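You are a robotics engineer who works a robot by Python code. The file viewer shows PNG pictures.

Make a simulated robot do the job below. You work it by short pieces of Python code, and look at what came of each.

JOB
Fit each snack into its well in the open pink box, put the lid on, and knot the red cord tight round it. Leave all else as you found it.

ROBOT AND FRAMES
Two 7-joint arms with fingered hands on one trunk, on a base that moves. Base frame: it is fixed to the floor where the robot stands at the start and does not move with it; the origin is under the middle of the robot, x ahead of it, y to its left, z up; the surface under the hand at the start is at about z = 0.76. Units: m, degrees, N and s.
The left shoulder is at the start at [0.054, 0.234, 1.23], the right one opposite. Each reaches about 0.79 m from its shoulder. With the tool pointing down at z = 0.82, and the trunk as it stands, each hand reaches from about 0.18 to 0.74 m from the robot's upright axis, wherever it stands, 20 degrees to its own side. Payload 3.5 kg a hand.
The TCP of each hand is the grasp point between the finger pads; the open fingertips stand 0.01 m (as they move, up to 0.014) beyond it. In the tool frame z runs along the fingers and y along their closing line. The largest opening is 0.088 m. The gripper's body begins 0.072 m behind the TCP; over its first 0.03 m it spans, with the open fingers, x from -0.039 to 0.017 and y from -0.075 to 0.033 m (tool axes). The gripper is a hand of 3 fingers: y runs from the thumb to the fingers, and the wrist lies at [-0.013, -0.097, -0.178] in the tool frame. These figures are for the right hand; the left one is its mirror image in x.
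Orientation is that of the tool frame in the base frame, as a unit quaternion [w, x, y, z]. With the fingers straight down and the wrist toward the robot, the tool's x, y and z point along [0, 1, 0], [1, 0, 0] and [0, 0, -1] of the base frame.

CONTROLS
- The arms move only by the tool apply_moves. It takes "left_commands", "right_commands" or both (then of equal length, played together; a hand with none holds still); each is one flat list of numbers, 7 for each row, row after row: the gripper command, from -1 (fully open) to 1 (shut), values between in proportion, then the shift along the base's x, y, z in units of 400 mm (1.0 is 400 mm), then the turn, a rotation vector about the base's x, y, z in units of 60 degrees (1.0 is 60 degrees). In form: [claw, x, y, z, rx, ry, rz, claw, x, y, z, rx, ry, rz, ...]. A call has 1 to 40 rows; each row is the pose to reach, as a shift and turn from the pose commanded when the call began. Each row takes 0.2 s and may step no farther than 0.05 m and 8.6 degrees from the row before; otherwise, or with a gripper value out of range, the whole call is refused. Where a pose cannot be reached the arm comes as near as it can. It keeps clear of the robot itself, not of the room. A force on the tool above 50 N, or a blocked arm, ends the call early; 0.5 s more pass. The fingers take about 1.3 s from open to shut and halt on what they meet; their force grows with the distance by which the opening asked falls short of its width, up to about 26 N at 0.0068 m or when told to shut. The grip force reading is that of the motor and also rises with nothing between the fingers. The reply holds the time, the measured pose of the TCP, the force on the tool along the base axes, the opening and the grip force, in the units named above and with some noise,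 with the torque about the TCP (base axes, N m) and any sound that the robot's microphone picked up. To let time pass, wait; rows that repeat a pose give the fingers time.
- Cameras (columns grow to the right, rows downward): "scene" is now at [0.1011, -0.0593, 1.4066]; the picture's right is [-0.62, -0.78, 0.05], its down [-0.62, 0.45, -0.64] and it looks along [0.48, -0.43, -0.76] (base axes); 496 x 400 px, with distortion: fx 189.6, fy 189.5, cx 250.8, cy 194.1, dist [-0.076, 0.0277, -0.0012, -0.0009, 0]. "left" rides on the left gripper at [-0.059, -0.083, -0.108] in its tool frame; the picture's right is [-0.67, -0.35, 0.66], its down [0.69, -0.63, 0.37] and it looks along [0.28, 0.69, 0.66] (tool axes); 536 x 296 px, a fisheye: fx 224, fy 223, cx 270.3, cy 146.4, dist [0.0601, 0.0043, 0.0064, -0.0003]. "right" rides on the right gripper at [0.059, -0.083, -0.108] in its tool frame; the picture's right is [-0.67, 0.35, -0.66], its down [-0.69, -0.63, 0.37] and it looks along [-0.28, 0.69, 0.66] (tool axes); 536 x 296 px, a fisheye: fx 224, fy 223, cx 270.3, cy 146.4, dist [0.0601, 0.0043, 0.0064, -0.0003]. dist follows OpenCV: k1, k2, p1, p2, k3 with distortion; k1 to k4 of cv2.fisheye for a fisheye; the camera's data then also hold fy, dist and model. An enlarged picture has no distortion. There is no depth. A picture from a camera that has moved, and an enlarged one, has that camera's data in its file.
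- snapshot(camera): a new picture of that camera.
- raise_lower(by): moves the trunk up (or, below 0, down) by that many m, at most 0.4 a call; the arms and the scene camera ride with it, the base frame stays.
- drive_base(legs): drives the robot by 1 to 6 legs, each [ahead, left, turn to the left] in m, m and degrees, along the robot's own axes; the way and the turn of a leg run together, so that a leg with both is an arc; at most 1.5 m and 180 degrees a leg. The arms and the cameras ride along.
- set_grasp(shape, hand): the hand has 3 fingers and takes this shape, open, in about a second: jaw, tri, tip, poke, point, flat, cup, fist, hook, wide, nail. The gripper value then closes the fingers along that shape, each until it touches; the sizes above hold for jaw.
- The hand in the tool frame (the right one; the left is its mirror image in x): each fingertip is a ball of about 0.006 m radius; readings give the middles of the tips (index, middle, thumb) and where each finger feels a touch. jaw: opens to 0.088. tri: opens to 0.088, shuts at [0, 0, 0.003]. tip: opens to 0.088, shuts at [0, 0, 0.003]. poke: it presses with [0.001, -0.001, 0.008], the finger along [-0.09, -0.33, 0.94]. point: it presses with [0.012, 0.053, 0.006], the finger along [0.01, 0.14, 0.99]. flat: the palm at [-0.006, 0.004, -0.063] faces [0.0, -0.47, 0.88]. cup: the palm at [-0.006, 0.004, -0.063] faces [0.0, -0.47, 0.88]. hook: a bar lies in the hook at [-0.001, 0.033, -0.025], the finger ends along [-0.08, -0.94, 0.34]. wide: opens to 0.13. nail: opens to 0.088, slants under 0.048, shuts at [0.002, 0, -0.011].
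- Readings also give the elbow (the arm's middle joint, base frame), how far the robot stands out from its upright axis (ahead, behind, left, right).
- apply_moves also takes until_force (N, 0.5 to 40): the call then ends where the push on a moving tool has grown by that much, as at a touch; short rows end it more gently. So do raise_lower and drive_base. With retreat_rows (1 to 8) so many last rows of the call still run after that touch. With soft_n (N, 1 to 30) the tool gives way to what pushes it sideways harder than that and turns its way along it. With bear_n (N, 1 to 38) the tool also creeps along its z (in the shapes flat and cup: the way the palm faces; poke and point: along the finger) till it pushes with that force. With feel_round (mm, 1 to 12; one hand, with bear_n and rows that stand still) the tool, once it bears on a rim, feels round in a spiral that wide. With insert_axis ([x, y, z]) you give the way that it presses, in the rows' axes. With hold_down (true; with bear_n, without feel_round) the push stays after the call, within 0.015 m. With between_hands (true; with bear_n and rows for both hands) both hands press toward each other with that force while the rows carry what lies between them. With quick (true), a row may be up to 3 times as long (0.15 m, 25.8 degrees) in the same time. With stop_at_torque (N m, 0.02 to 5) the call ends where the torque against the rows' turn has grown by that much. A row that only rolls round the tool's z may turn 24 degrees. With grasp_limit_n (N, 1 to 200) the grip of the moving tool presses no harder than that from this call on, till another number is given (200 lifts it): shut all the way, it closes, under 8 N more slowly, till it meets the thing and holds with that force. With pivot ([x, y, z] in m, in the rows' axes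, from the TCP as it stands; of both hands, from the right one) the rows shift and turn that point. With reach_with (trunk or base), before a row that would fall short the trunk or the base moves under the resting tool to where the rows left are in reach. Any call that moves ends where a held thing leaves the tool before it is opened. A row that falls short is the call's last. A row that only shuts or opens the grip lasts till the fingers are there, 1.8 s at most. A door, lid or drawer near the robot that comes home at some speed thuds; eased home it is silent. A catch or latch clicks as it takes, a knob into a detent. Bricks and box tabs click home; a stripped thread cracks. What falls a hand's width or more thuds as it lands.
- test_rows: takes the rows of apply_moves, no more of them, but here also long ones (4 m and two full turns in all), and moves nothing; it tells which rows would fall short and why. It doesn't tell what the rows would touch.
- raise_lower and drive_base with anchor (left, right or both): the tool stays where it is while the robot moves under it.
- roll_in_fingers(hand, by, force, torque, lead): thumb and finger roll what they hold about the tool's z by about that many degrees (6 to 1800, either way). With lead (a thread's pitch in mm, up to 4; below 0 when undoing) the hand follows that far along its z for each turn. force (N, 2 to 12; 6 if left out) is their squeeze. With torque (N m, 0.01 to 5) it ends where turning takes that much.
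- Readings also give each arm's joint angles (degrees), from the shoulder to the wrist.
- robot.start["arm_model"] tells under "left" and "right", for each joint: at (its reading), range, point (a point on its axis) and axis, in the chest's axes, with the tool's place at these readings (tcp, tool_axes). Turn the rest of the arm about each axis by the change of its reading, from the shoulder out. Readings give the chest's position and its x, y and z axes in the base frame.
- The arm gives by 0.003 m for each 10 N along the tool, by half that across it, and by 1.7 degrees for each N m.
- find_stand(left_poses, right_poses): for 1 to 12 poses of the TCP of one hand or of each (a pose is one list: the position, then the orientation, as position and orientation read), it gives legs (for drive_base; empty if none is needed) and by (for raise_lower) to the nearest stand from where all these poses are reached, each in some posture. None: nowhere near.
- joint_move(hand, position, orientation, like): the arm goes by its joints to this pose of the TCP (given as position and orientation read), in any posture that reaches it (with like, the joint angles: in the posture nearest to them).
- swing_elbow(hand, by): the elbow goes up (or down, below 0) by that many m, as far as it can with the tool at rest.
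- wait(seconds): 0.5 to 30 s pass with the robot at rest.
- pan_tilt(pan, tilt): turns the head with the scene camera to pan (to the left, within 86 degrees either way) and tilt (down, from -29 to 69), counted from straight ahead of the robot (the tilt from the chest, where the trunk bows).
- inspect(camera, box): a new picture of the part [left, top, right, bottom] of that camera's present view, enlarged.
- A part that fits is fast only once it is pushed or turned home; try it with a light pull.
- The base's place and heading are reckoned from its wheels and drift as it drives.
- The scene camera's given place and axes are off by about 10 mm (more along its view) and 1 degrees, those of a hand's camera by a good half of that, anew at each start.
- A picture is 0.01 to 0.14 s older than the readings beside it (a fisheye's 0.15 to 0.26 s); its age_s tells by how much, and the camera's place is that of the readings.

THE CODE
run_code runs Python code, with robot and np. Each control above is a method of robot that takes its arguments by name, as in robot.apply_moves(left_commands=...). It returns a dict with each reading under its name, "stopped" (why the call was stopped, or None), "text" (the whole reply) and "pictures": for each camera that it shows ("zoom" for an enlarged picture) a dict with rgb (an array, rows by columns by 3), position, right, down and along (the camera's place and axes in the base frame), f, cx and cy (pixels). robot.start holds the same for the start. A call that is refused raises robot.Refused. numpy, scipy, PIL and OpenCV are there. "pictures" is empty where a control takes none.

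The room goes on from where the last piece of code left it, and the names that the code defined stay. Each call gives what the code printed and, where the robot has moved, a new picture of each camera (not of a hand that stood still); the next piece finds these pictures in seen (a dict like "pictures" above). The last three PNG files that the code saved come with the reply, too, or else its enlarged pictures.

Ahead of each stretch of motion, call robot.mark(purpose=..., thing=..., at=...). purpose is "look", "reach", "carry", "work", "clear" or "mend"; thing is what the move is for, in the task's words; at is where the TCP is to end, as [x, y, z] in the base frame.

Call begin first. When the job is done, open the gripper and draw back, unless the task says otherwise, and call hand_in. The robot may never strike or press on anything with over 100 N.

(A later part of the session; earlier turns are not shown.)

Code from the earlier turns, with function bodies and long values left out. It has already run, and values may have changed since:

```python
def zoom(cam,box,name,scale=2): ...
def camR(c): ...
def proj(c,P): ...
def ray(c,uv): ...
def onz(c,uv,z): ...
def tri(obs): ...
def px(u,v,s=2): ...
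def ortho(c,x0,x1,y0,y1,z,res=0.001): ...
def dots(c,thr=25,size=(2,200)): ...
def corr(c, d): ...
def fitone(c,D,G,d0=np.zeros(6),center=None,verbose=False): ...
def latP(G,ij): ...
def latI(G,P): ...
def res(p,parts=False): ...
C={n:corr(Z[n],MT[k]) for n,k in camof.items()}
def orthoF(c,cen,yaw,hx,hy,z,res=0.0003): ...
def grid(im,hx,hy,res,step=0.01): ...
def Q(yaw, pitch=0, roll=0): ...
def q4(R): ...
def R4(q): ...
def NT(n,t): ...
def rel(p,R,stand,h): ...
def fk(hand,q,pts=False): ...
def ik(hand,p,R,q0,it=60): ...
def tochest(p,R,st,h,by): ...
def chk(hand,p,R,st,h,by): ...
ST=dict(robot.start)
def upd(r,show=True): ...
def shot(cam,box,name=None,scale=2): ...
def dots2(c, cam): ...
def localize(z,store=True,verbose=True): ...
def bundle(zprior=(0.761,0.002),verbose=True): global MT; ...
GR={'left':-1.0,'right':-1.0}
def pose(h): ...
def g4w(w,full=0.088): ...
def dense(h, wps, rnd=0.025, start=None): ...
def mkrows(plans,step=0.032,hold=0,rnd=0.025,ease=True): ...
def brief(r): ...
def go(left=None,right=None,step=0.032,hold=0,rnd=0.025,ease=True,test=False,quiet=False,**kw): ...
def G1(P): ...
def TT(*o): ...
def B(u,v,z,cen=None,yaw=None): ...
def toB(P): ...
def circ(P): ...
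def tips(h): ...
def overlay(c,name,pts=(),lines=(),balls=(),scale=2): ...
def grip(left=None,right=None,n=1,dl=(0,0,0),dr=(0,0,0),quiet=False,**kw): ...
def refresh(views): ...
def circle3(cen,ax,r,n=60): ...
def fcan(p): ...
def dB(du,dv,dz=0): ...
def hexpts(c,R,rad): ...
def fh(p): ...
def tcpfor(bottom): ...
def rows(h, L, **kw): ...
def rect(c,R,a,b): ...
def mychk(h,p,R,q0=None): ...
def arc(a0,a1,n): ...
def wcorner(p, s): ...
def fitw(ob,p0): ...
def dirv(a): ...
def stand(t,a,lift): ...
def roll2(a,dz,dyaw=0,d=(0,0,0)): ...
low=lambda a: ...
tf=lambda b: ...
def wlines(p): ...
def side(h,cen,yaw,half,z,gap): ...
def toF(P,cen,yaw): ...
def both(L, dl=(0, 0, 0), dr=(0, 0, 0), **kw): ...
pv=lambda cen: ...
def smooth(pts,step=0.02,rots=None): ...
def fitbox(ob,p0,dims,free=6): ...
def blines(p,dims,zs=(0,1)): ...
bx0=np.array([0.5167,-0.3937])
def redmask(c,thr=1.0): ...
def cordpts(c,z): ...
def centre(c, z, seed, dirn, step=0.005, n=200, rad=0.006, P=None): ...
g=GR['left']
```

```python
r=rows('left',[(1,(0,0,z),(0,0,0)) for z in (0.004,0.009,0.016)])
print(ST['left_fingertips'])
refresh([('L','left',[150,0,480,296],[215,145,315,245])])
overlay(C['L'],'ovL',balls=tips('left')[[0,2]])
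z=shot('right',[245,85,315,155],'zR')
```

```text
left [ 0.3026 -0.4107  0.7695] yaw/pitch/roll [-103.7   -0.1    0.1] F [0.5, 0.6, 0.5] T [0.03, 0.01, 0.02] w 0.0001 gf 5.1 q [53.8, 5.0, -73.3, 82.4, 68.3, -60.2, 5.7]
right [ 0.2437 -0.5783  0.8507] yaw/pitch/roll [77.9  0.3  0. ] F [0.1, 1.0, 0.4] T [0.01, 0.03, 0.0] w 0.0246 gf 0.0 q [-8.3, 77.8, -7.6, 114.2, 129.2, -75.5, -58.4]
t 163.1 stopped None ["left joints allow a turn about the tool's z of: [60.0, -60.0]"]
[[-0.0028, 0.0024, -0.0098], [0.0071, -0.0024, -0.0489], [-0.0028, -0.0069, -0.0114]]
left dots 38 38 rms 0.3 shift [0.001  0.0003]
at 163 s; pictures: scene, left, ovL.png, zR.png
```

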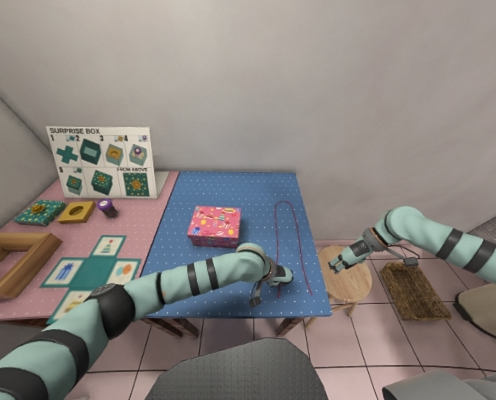

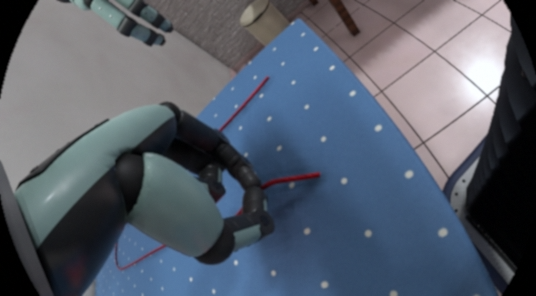

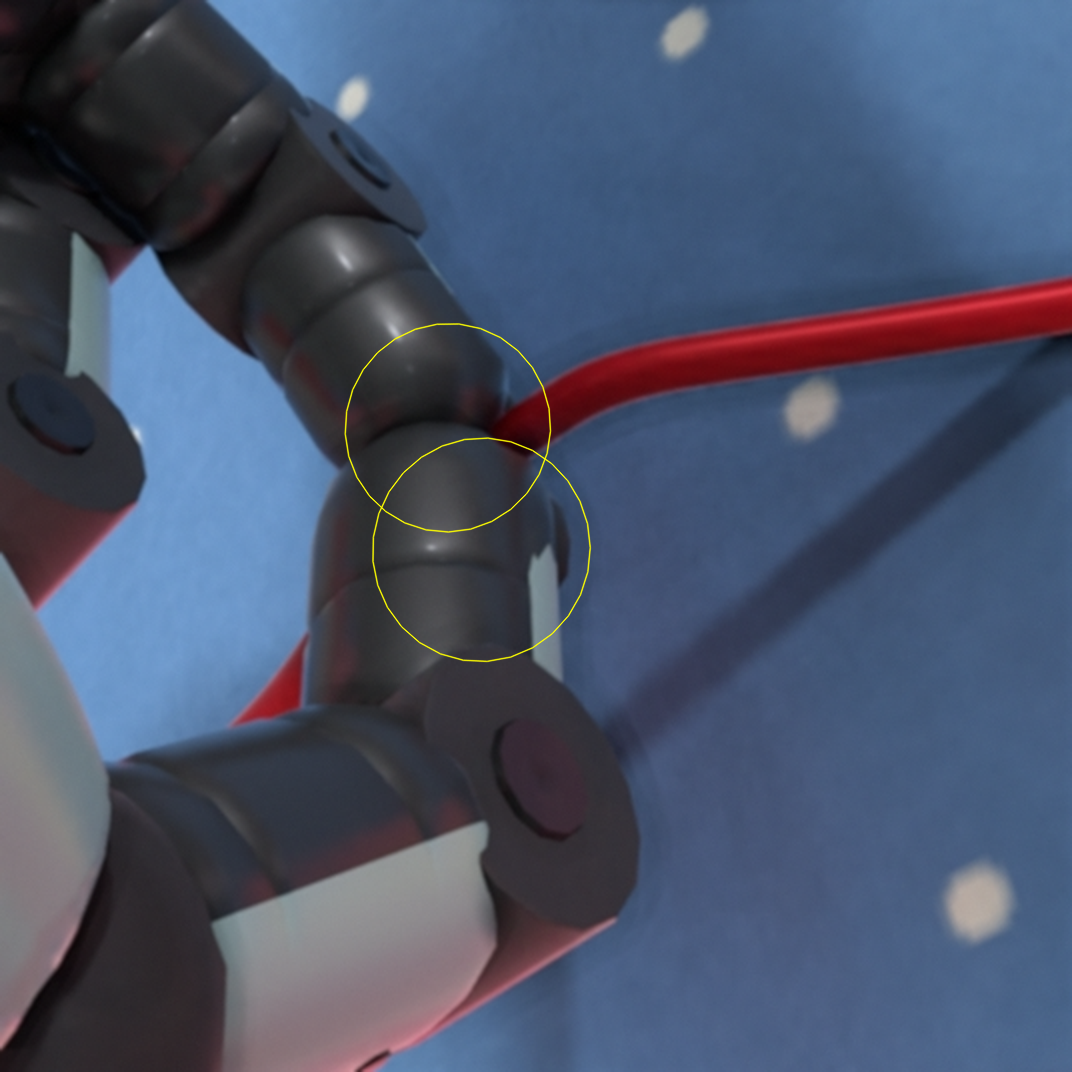

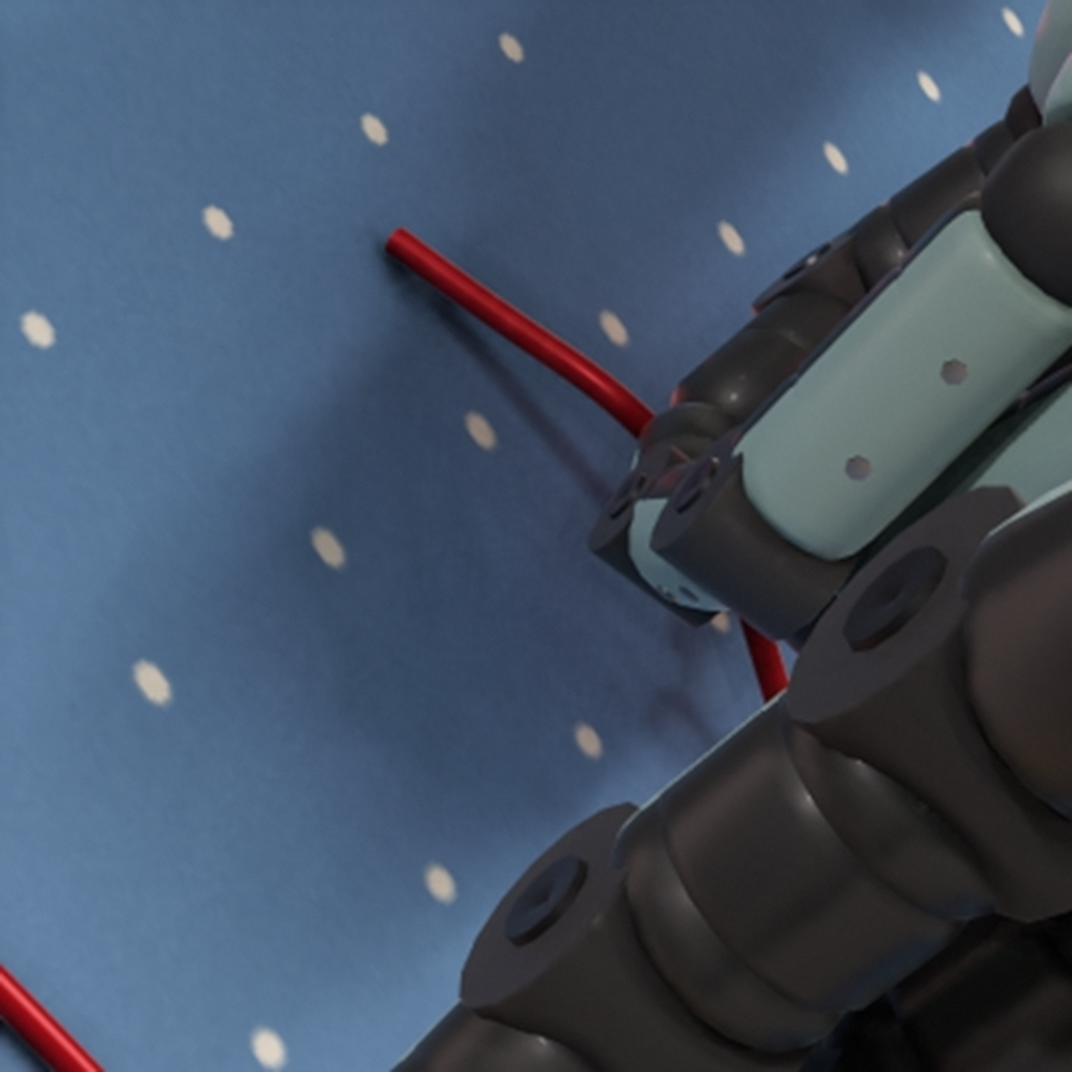

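```python
robot.mark(purpose='carry',thing='red cord',at=[0.31,-0.41,0.82])
r=rows('left',[(1,(x,0,z),(0,0,0)) for x,z in ((0,0.008),(0.002,0.018),(0.005,0.030),(0.008,0.042),(0.010,0.050))])
print(ST['left_fingertips'])
refresh([('L','left',[150,0,480,296],[200,130,350,280]),('R','right',[30,0,330,296],[250,40,380,170])])
overlay(C['L'],'ovL',balls=tips('left')[[0,2]]); overlay(C['R'],'ovR')
```

```text
left [ 0.3126 -0.4115  0.8203] yaw/pitch/roll [-103.7   -0.1    0.1] F [-0.5, 0.5, 0.5] T [-0.02, -0.03, -0.01] w 0.0001 gf 5.0 q [58.6, 7.3, -70.5, 88.3, 73.2, -66.1, 11.1]
right [ 0.2437 -0.5782  0.8507] yaw/pitch/roll [77.9  0.3  0. ] F [0.4, 0.7, -0.2] T [-0.03, 0.0, -0.02] w 0.0246 gf 0.0 q [-8.3, 77.8, -7.6, 114.2, 129.2, -75.5, -58.4]
t 164.4 stopped None ["left joints allow a turn about the tool's z of: [70.0, -70.0]"]
[[-0.0028, 0.0024, -0.0098], [0.0071, -0.0024, -0.0489], [-0.0028, -0.0069, -0.0114]]
left dots 65 65 rms 0.22 shift [-0.001   0.0022]
right dots 42 41 rms 0.14 shift [-0.0012 -0.0021]
at 164 s; pictures: scene, left, ovL.png, ovR.png
```

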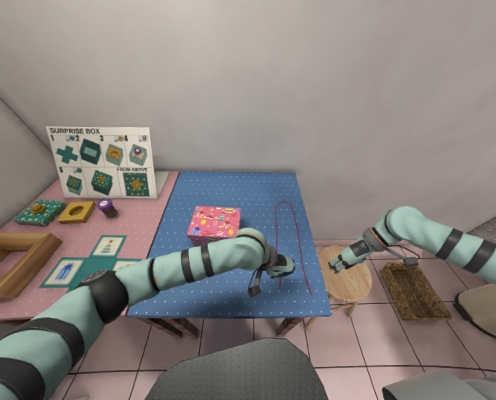

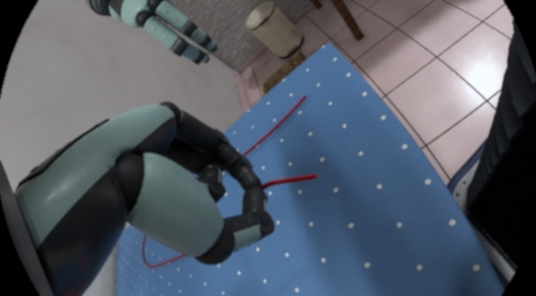

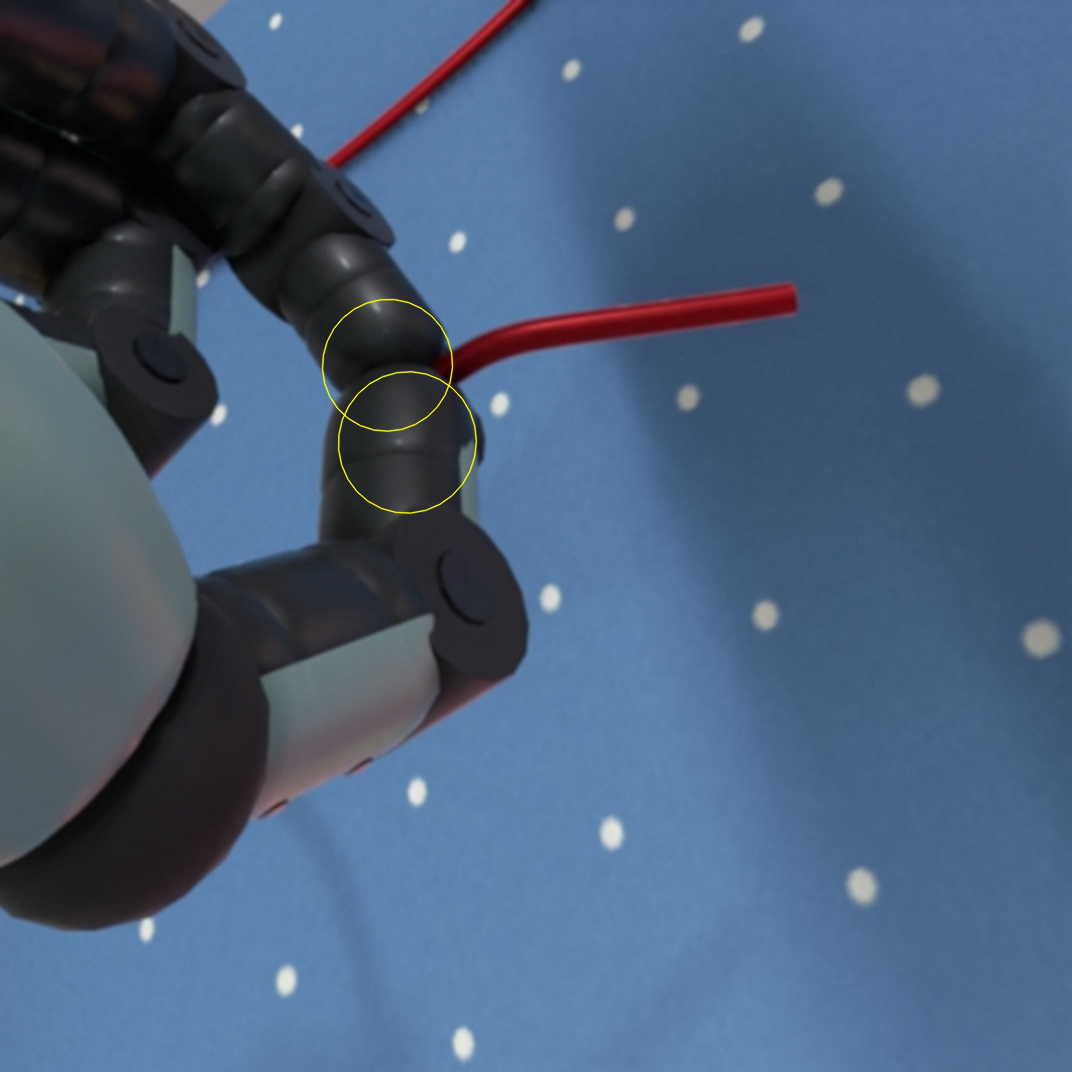

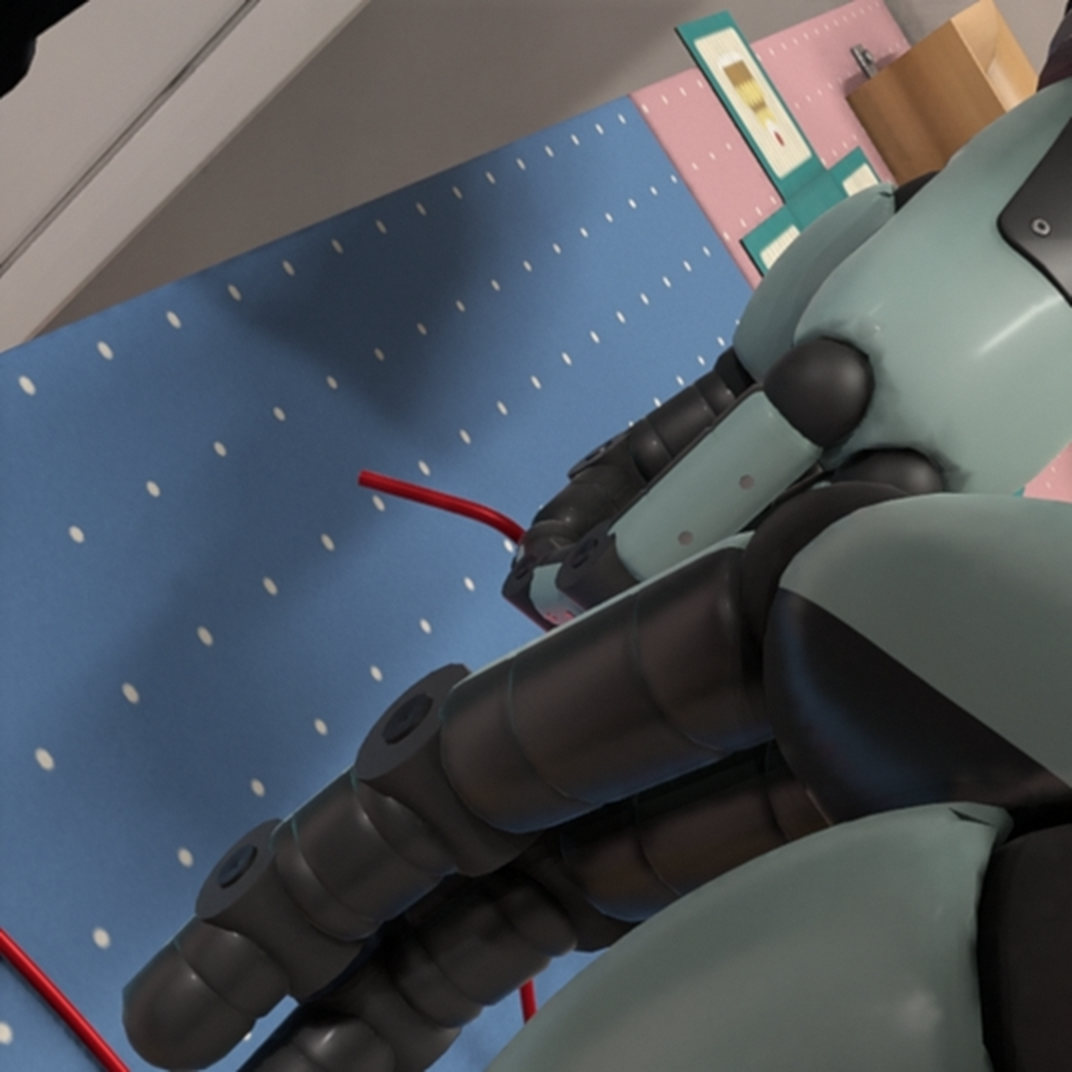

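```python
print('tail tip',TT(('L',797,298),('R',360,478)),'grip',tips('left')[[0,2]].mean(0))
robot.mark(purpose='reach',thing='red cord',at=[0.270,-0.4955,0.755])
r=upd(robot.set_grasp(shape='nail',hand='right'),False); GR['right']=-1; print(ST['right_fingertips'])
g=g4w(0.013)
L=[(np.array([0.335,-0.385,0.865]),Q(-104),1.0)]
R=[(np.array([0.262,-0.520,0.815]),Q(76),g4w(0.03)),(np.array([0.270,-0.4955,0.785]),Q(75),g),(np.array([0.270,-0.4955,0.764]),Q(75),g)]
go(left=L,right=R,test=True)
r=go(left=L,right=R,step=0.022,hold=1,grasp_limit_n=5)
print(ST['right_fingertips'])
refresh([('R','right',[30,0,330,296],[220,140,330,250])])
overlay(C['R'],'ovR',balls=tips('right')[[0,2]])
z=shot('left',[200,130,350,280],'zL')
```

```text
tail tip (array([ 0.2833, -0.3965,  0.8082]), [0.0005, 0.0005]) grip [ 0.3104 -0.4087  0.8309]
[[0.0011, 0.049, 0.0015], [-0.0075, -0.0035, -0.0356], [0.0002, -0.0488, 0.0021]]
6 rows: every row is in reach
left fingertips at the last pose, as now bent (base frame): [[0.332, -0.387, 0.875], [0.343, -0.384, 0.913], [0.335, -0.377, 0.876]]
right fingertips at the last pose, as now bent (base frame): [[0.283, -0.447, 0.762], [0.278, -0.499, 0.8], [0.259, -0.542, 0.762]]
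left [ 0.3354 -0.3845  0.8653] yaw/pitch/roll [-104.1   -0.2    0.1] F [-0.1, -0.2, -0.5] T [-0.03, 0.03, 0.01] w 0.0001 gf 4.9 q [62.5, 14.2, -67.3, 96.0, 80.6, -70.6, 13.1]
right [ 0.2721 -0.4942  0.7638] yaw/pitch/roll [75.2  0.  -0.1] F [0.5, 0.4, 0.5] T [0.0, 0.0, 0.02] w 0.0156 gf 2.6 q [2.7, 60.9, -25.7, 112.5, 104.2, -68.6, -47.8]
t 167.6 stopped None ["left joints allow a turn about the tool's z of: [100.0, -90.0]", "right joints allow a turn about the tool's z of: [130.0, -120.0]"]
[[0.0023, 0.0124, -0.0102], [-0.0077, -0.004, -0.0397], [0.0017, -0.0162, -0.011]]
right dots 81 71 rms 0.21 shift [-0.0037 -0.0013]
at 168 s; pictures: scene, right, left, ovR.png, zL.png
```

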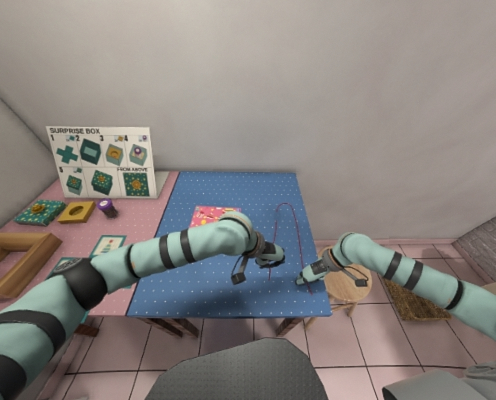

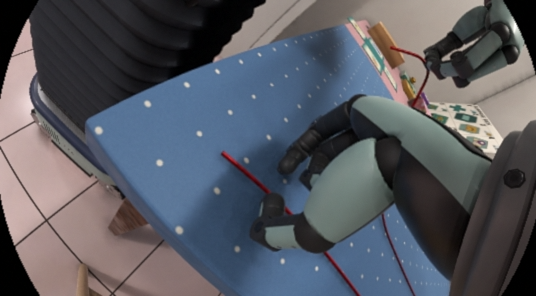

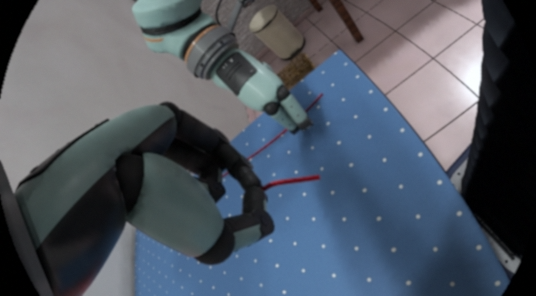

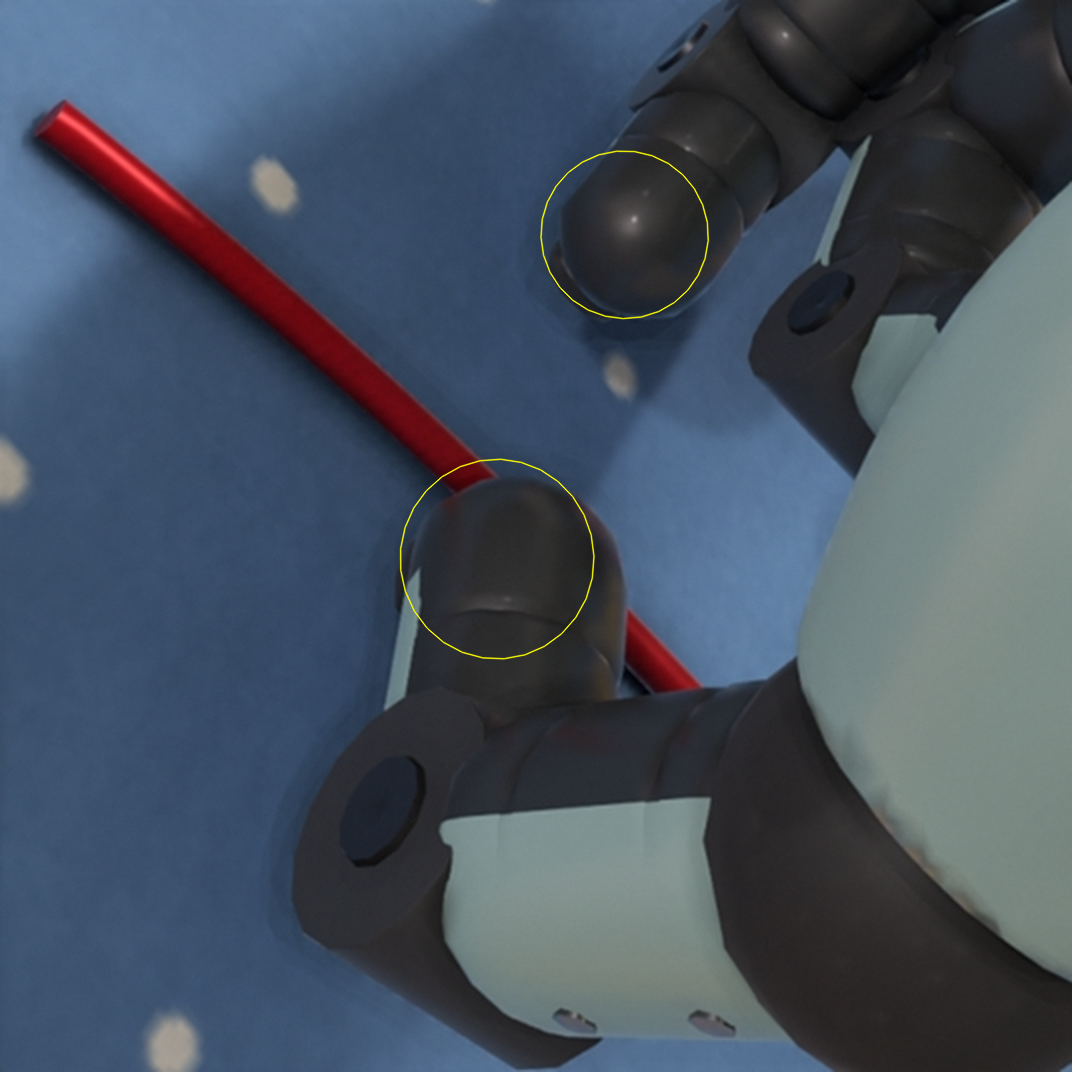

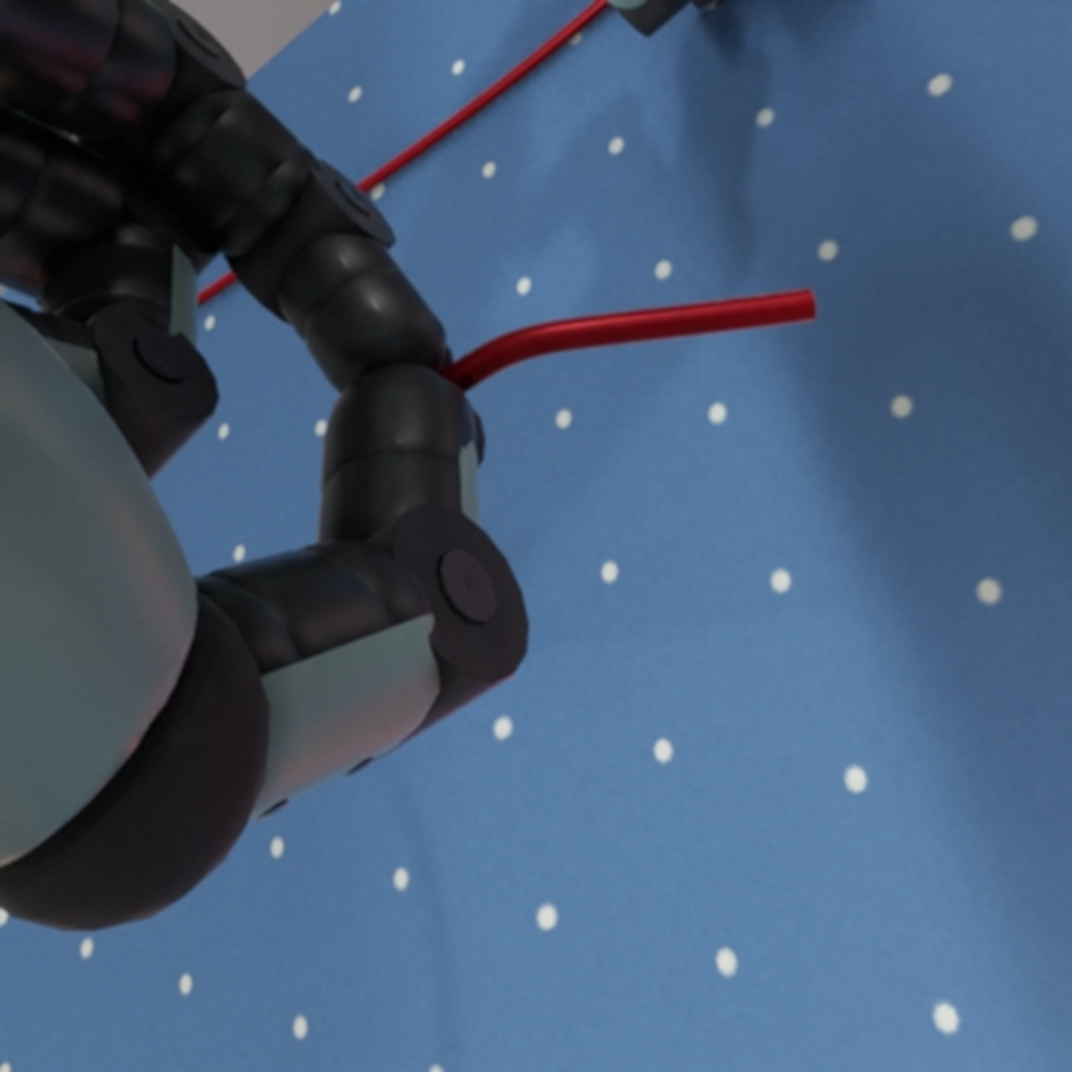

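```python
def scoop(h,down=0.007,lift=(0.004,0.010,0.018),bear=4.5,lim=5):
    g=GR[h]; kw={h:g}
    r=rows(h,[(g,(0,0,-down*k),(0,0,0)) for k in (0.6,1,1,1,1)],bear_n=bear); print(ST[h+'_fingertips'])
    r=grip(**{h:1},n=3,bear_n=4,grasp_limit_n=lim); print(ST[h+'_fingertips'])
    if lift: r=rows(h,[(1,(0,0,z),(0,0,0)) for z in lift]); print(ST[h+'_fingertips'])
scoop('right',down=0.007)
z=shot('right',[220,140,330,250],'zR')
z=shot('left',[250,90,340,180],'zL')
```

```text
left [ 0.3351 -0.3845  0.8653] yaw/pitch/roll [-104.1   -0.1    0.1] F [0.2, 0.0, -0.3] T [-0.01, 0.03, -0.03] w 0.0001 gf 5.0 q [62.5, 14.2, -67.3, 95.9, 80.6, -70.5, 13.0]
right [ 0.271  -0.4939  0.7551] yaw/pitch/roll [75.2  0.1 -0.2] F [-1.0, 0.1, 7.2] T [0.04, 0.0, -0.01] w 0.0131 gf 0.0 q [2.7, 59.8, -26.3, 110.9, 103.8, -68.3, -49.2]
t 169.1 stopped None ['left_mean force: [-0.17, -0.1, 0.11]', 'right_mean force: [-0.2, -0.56, 4.56]', 'right_touch: [[0.0051, 0.0097, -0.006], -, [-0.0006, -0.01, -0.0053]]', "right joints allow a turn about the tool's z of: [120.0, -110.0]"]
[[0.0019, 0.0116, -0.0104], [-0.007, -0.0036, -0.04], [0.0022, -0.013, -0.0121]]
left [ 0.335  -0.3844  0.8655] yaw/pitch/roll [-104.1   -0.1    0.1] F [0.4, -0.2, 0.3] T [-0.01, -0.01, 0.0] w 0.0001 gf 5.1 q [62.5, 14.2, -67.3, 96.0, 80.6, -70.5, 13.0]
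right [ 0.2725 -0.4948  0.7558] yaw/pitch/roll [75.2  0.  -0.2] F [-0.6, -0.8, 6.3] T [0.02, -0.01, 0.02] w 0.0 gf 4.1 q [2.7, 60.0, -26.2, 111.3, 103.7, -68.3, -48.9]
t 170.2 stopped None ['left_mean force: [-0.01, -0.14, 0.16]', 'right_mean force: [-0.22, -0.17, 5.72]', 'right_touch: [[0.0059, -0.0002, -0.0035], -, [0.0011, -0.0034, -0.0039]]', "right joints allow a turn about the tool's z of: [120.0, -110.0]"]
[[0.0035, 0.0039, -0.01], [-0.007, -0.0036, -0.04], [0.0024, -0.0072, -0.0105]]
left [ 0.3354 -0.3846  0.8653] yaw/pitch/roll [-104.1   -0.2    0.1] F [0.7, -0.4, 0.4] T [-0.01, 0.0, -0.01] w 0.0001 gf 4.7 q [62.5, 14.2, -67.3, 96.0, 80.6, -70.6, 13.1]
right [ 0.2694 -0.4945  0.7703] yaw/pitch/roll [75.1 -0.   0. ] F [0.0, -0.8, 0.3] T [0.01, 0.06, -0.04] w 0.0 gf 4.8 q [2.6, 62.3, -25.3, 114.0, 104.8, -68.5, -46.7]
t 171.3 stopped None ["right joints allow a turn about the tool's z of: [130.0, -120.0]"]
[[0.0035, 0.0039, -0.01], [-0.0067, -0.0029, -0.0472], [0.0018, -0.0066, -0.0108]]
at 171 s; pictures: scene, right, zR.png, zL.png
```

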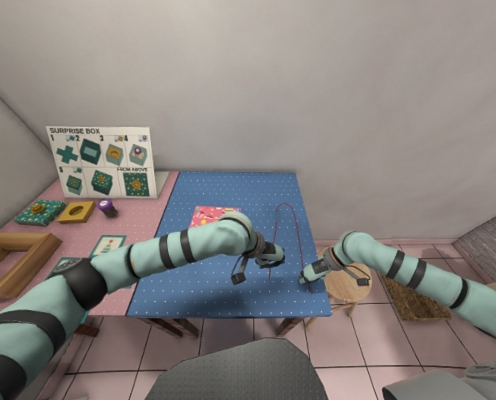

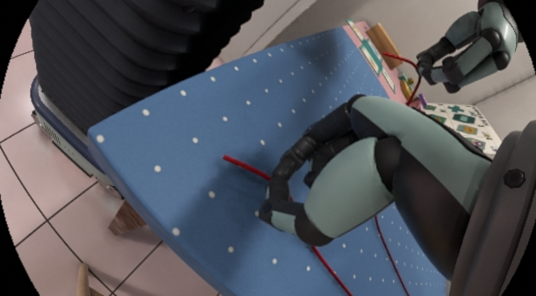

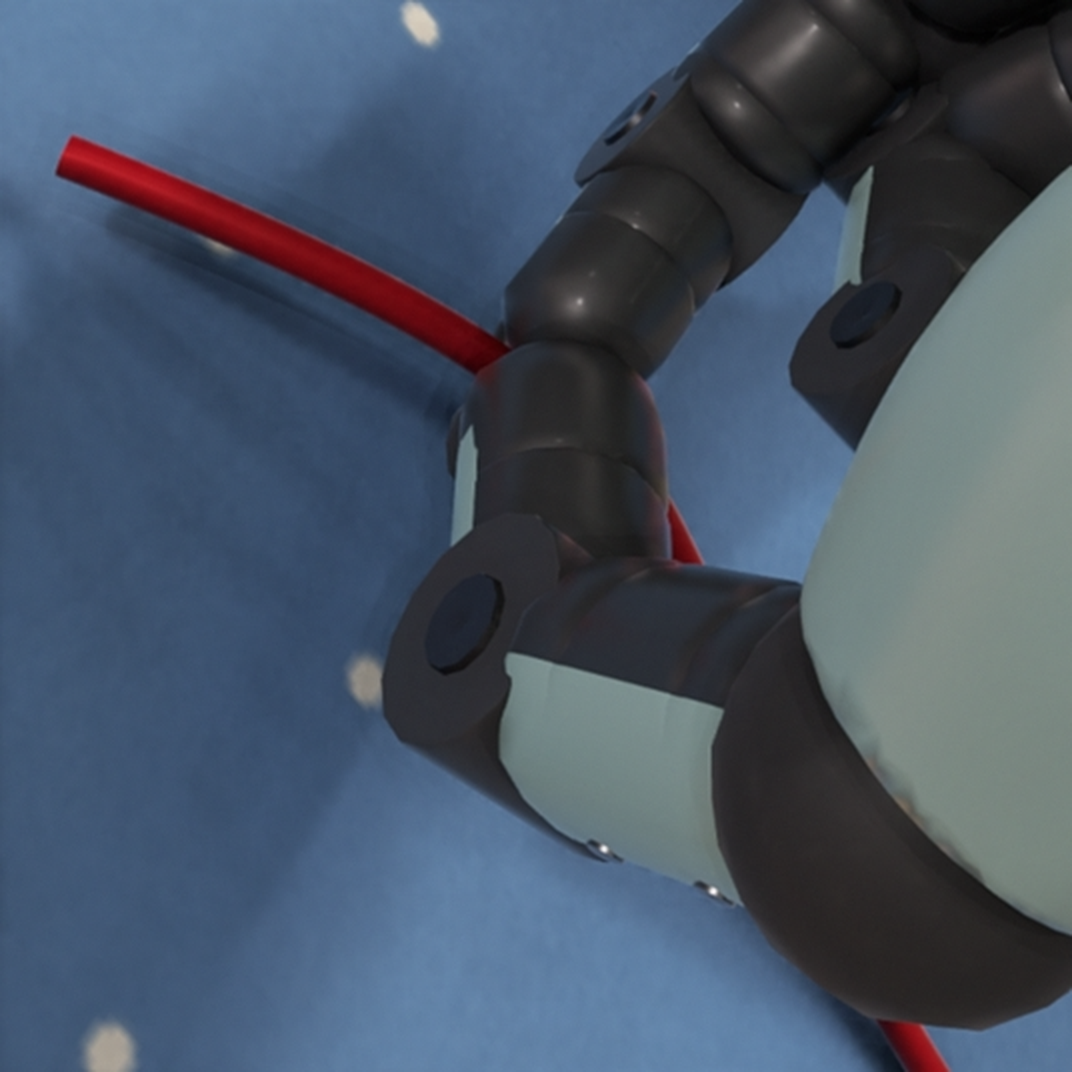

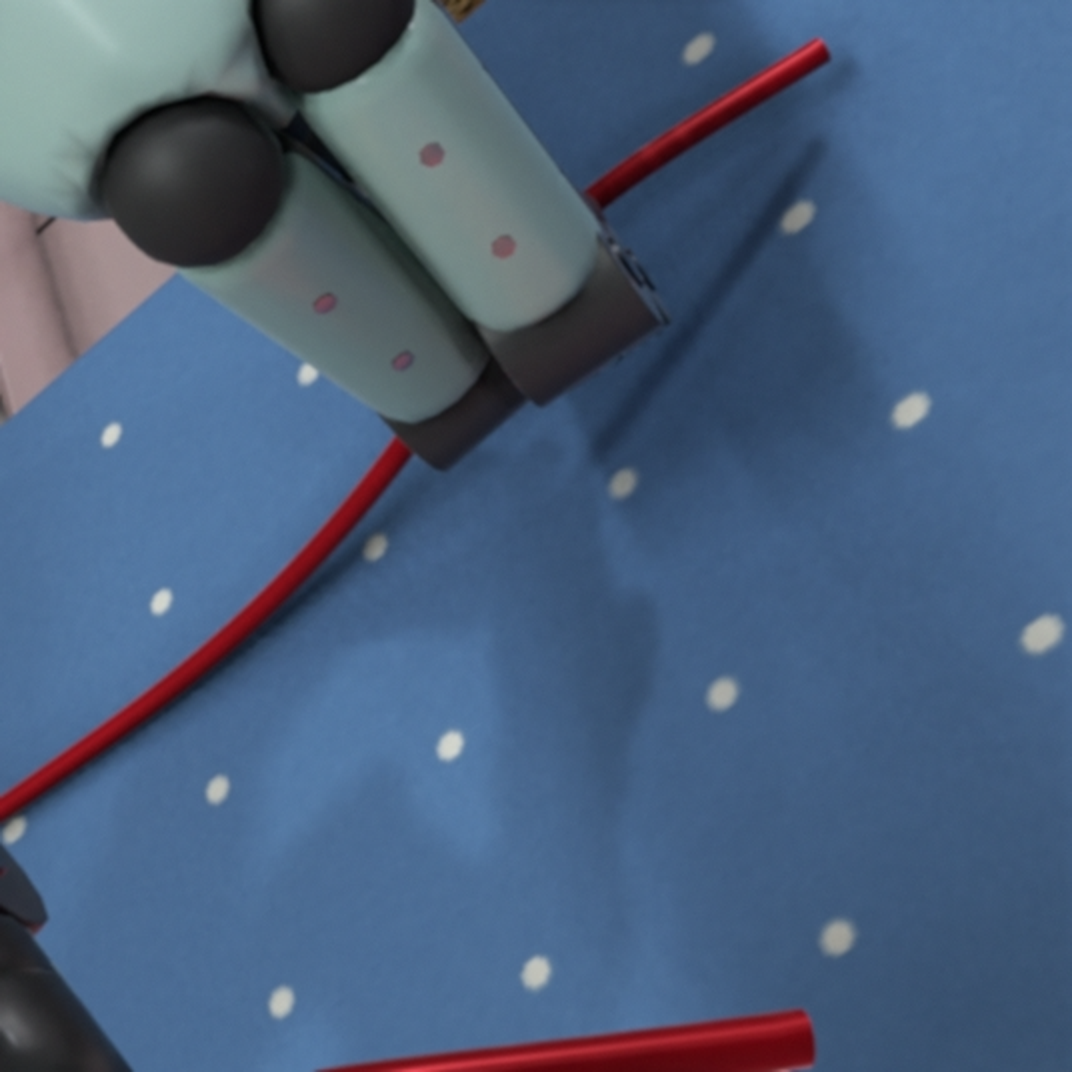

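```python
CC=np.array([0.487,-0.418]); CY=-28.0
def K(u,v,z): return B(u,v,z,CC,CY)
def toK(P): return toF(P,CC,CY)
print(toK(pose('left')[0]),toK(pose('right')[0]), toK(np.r_[bx0[:2],0.8]), toK(np.array([0.566,-0.300,0.8])))
L=[(K(-0.165,-0.03,0.98),Q(-104,0,-10),1.0),(K(-0.17,0.0,1.085),Q(-108,0,-25),1.0)]
R=[(K(-0.12,-0.165,0.90),Q(72,0,5),1.0),(K(0.02,-0.13,1.04),Q(62,10,20),1.0),(K(0.17,0.0,1.085),Q(50,15,30),1.0)]
r=go(left=L,right=R,step=0.036,test=True)
```

```text
[[-0.1495 -0.0417  0.8653]] [[-0.1562 -0.1697  0.7703]] [[0.0148 0.0354 0.8   ]] [[0.0144 0.1413 0.8   ]]
19 rows: right hand would fall short: row 16, 17, 18, 19 (row 16: the arm is stretched; short by 0.018 m and 1.0 degrees; no clear posture reaches the last pose from here; it does with the base 0.1 m ahead and 0.0 to the left; it does with the tool turned by [3.0, -25.0, -16.0] degrees about the base axes; with reach_with the robot looks for a place from which the rows are in reach)
left fingertips at the last pose, as now bent (base frame): [[0.338, -0.341, 1.095], [0.363, -0.344, 1.125], [0.342, -0.332, 1.096]]
right fingertips at the last pose, as now bent (base frame): [[0.641, -0.499, 1.097], [0.654, -0.526, 1.122], [0.636, -0.507, 1.095]]
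at 171 s; pictures: scene
```

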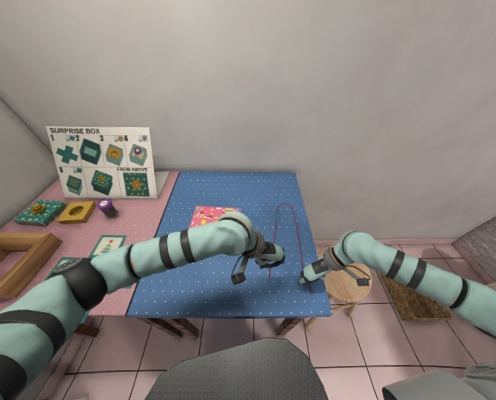

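```python
def chkpath(h,W,q0=None):
    q=ST[h+'_joint angles'] if q0 is None else q0
    for p,R_,*_ in W:
        q,e,P=mychk(h,p,R_,q); print(h,np.round(toK(p)[0],3),'err',np.round(e,4),'q',np.round(q),'elb',np.round(P[3],3))
L=[(K(-0.165,-0.03,0.98),Q(-104,5,0),1.0),(K(-0.16,0.0,1.09),Q(-100,15,0),1.0)]
R=[(K(-0.12,-0.165,0.90),Q(68,3,0),1.0),(K(0.02,-0.13,1.04),Q(50,12,-5),1.0),(K(0.16,0.0,1.09),Q(35,22,-12),1.0)]
r=go(left=L,right=R,step=0.036,test=True)
chkpath('left',L); chkpath('right',R)
print({k:[j['range'] for j in v['joints']] if 'joints' in v else v.keys() for k,v in robot.start['arm_model'].items() if isinstance(v,dict)})
```

```text
19 rows: every row is in reach
left fingertips at the last pose, as now bent (base frame): [[0.343, -0.343, 1.1], [0.355, -0.33, 1.136], [0.346, -0.333, 1.099]]
right fingertips at the last pose, as now bent (base frame): [[0.627, -0.489, 1.101], [0.612, -0.502, 1.135], [0.619, -0.495, 1.099]]
left [-0.165 -0.03   0.98 ] err 0.0 q [ 70.  21. -59. 110.  90. -76.  24.] elb [0.418 0.012 1.076]
left [-0.16  0.    1.09] err 0.0 q [ 74.  30. -47. 118.  98. -75.  29.] elb [0.434 0.049 1.118]
right [-0.12  -0.165  0.9  ] err 0.0 q [  7.  76. -14. 122. 120. -69. -33.] elb [ 0.006 -0.707  1.099]
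right [ 0.02 -0.13  1.04] err 0.0001 q [ 34.  77. -16. 108. 124. -68. -16.] elb [ 0.085 -0.711  1.134]
right [0.16 0.   1.09] err 0.0 q [ 62.  54. -32.  86.  89. -59.   3.] elb [ 0.228 -0.647  1.124]
{'left': dict_keys(['at', 'range', 'point', 'axis', 'slides', 'tcp', 'tool_axes']), 'right': dict_keys(['at', 'range', 'point', 'axis', 'slides', 'tcp', 'tool_axes'])}
at 171 s; pictures: scene
```

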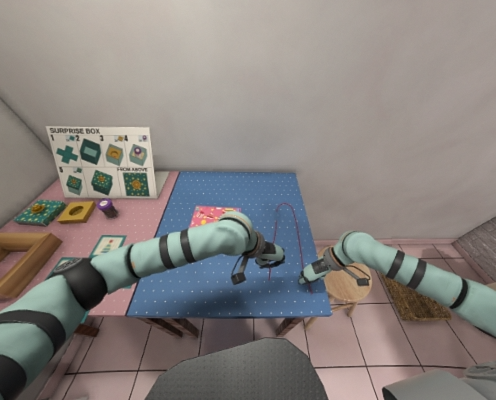

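```python
robot.mark(purpose='carry',thing='red cord',at=[float(x) for x in K(0.16,0,1.09)])
r=go(left=L,right=R,step=0.030,rnd=0.05,hold=1)
z=shot('scene',[170,130,340,300],'zS')
```

```text
left [ 0.3473 -0.3428  1.0902] yaw/pitch/roll [-99.8  14.8  -0.5] F [0.2, -0.2, 0.3] T [-0.02, -0.02, -0.01] w 0.0001 gf 5.4 q [74.7, 30.4, -47.5, 118.2, 98.5, -74.7, 29.3]
right [ 0.6307 -0.4939  1.0913] yaw/pitch/roll [ 34.8  21.9 -12. ] F [-0.8, 0.2, 0.2] T [-0.01, -0.03, 0.02] w 0.0 gf 5.2 q [61.9, 53.1, -31.0, 86.9, 87.8, -60.9, 4.1]
t 176.4 stopped None ["left joints allow a turn about the tool's z of: [90.0, -150.0]", "right joints allow a turn about the tool's z of: [140.0, -80.0]"]
at 178 s; pictures: scene, right, left, zS.png
```

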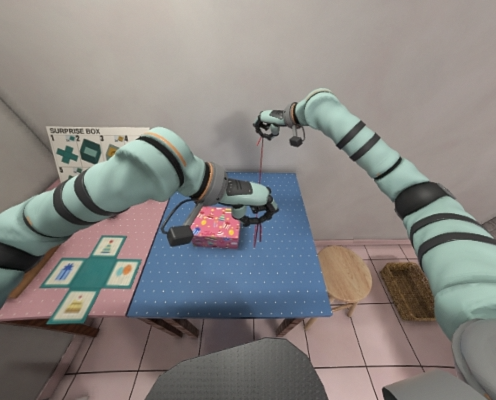

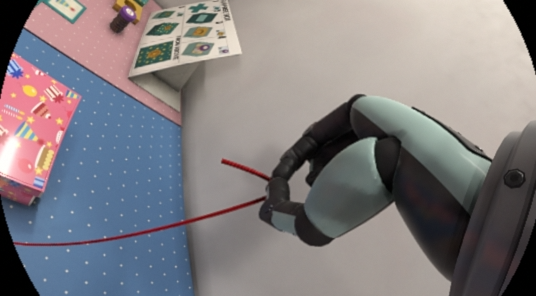

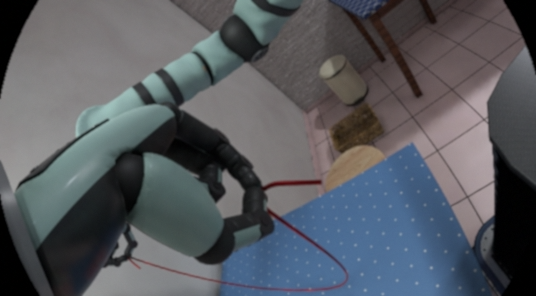

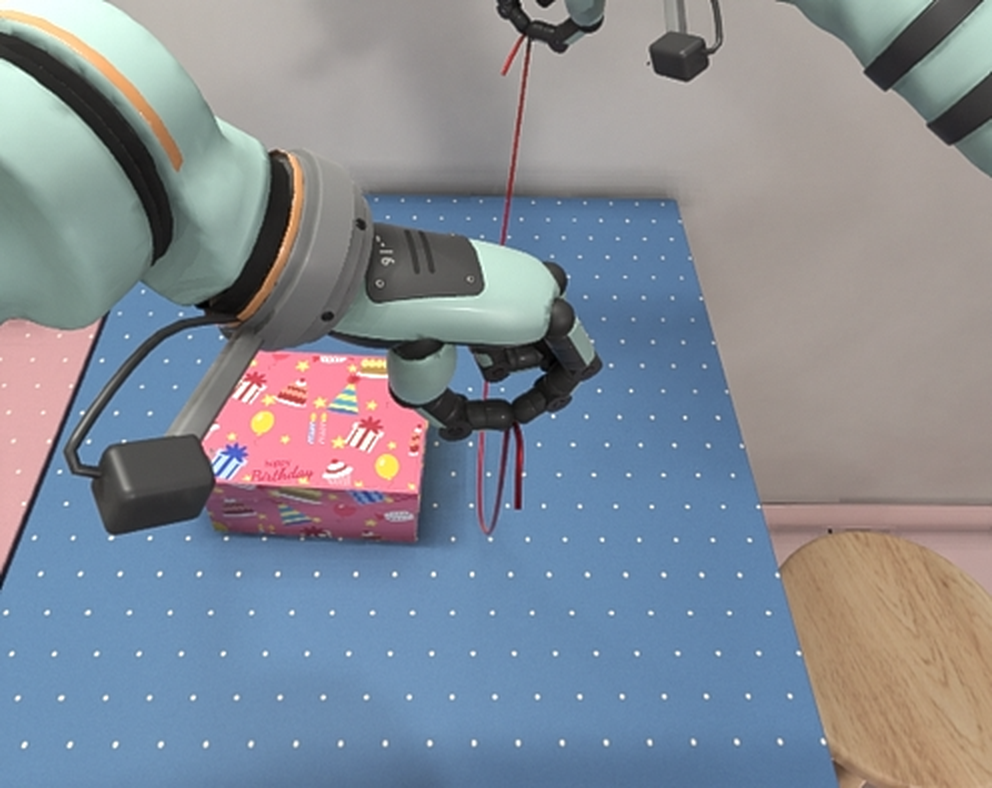

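```python
def turtle(p,hd,segs,ds=0.002):
    P=[np.array(p,float)]; H=[hd]
    for sg in segs:
        Lg,turn=(sg,0.) if np.isscalar(sg) else (sg[0]*np.radians(abs(sg[1])),sg[1])
        n=max(1,int(round(Lg/ds)))
        for k in range(n):
            h=H[-1]+turn/n; m=np.radians((h+H[-1])/2); P.append(P[-1]+Lg/n*np.array([np.cos(m),np.sin(m)])); H.append(h)
    P=np.array(P); s=np.r_[0,np.cumsum(np.linalg.norm(np.diff(P,axis=0),axis=1))]
    return s,P,np.array(H)
def layhand(path,sig,Ltot,a,z0):
    s,P,H=path; p=np.array([np.interp(sig,s,P[:,k]) for k in range(2)]); h=np.radians(np.interp(sig+0.012,s,H)); r=Ltot-sig
    d=a*np.arcsinh(r/a); hh=np.hypot(r,a)-a
    return np.r_[p+d*np.array([np.cos(h),np.sin(h)]),z0+hh]
pB=turtle((0,0),0,[0.105,(0.04,-90),0.075,(0.04,-90),0.12]); pA=turtle((0,0),180,[0.085,(0.04,-90),0.15,(0.04,90),0.08])
LT=0.381
for sig,a in ((0,0.066),(0.03,0.05),(0.06,0.033),(0.085,0.02),(0.11,0.014),(0.14,0.012),(0.17,0.012),(0.2,0.012),(0.24,0.012),(0.27,0.012),(0.3,0.012),(0.33,0.012),(0.36,0.012),(0.381,0.012)):
    print(sig,np.round(layhand(pB,sig,LT,a,0.7645),3),np.round(layhand(pA,sig,LT,a,0.7645),3))
def at(h,q,R_): return K(*q)-R_.apply([0,0,-0.006])
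L=[(at('left',(-0.162,0,1.055),Q(-101,12,0)),Q(-101,12,0),1.0),(at('left',(-0.160,0,1.040),Q(-102,10,0)),Q(-102,10,0),1.0)]
R=[(at('right',(0.162,0,1.055),Q(35,22,-12)),Q(35,22,-12),1.0),(at('right',(0.160,0,1.040),Q(35,22,-12)),Q(35,22,-12),1.0)]
r=go(left=L,right=R,step=0.016,hold=0)
refresh([('S','scene',[140,165,340,320],[200,170,320,290]),('L','left',[150,0,480,296],[250,190,370,296])])
ln=[np.array([K(-0.12,0,0.7645),K(0.12,0,0.7645)])]
overlay(C['S'],'ovS',pts=[K(0,0,0.7645)],lines=ln); overlay(C['L'],'ovL',pts=[K(0,0,0.7645)],lines=ln)
```

```text
0 [0.162 0.    1.085] [-0.162  0.     1.085]
0.03 [0.162 0.    1.069] [-0.162  0.     1.069]
0.06 [0.158 0.    1.054] [-0.158  0.     1.054]
0.085 [0.153 0.    1.041] [-0.15   0.02   1.041]
0.11 [ 0.157 -0.021  1.022] [-0.139  0.048  1.022]
0.14 [ 0.153 -0.055  0.994] [-0.124  0.077  0.994]
0.17 [ 0.145 -0.085  0.964] [-0.125  0.105  0.964]
0.2 [ 0.145 -0.113  0.934] [-0.125  0.133  0.934]
0.24 [ 0.136 -0.149  0.894] [-0.125  0.17   0.894]
0.27 [ 0.107 -0.16   0.864] [-0.125  0.197  0.864]
0.3 [ 0.079 -0.155  0.834] [-0.136  0.222  0.834]
0.33 [ 0.055 -0.155  0.805] [-0.16   0.23   0.805]
0.36 [ 0.035 -0.155  0.777] [-0.18   0.23   0.777]
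0.381 [ 0.03  -0.155  0.764] [-0.185  0.23   0.764]
left [ 0.3446 -0.3426  1.033 ] yaw/pitch/roll [-102.3   10.3    0.4] F [1.4, 0.3, -0.7] T [-0.02, -0.04, 0.0] w 0.0001 gf 4.9 q [71.4, 28.6, -53.1, 116.6, 94.9, -74.8, 25.1]
right [ 0.6309 -0.4924  1.0349] yaw/pitch/roll [ 34.8  21.9 -12. ] F [1.0, -0.3, -0.2] T [0.01, 0.0, -0.03] w 0.0 gf 4.4 q [56.1, 50.7, -31.7, 86.6, 82.9, -54.8, 0.3]
t 183.4 stopped None ["left joints allow a turn about the tool's z of: [100.0, -90.0]", "right joints allow a turn about the tool's z of: [130.0, -90.0]"]
scene dots 266 264 rms 0.13 shift [ 0.0006 -0.    ]
left dots 164 156 rms 0.15 shift [-0.0002  0.0003]
at 184 s; pictures: scene, right, left, ovS.png, ovL.png
```

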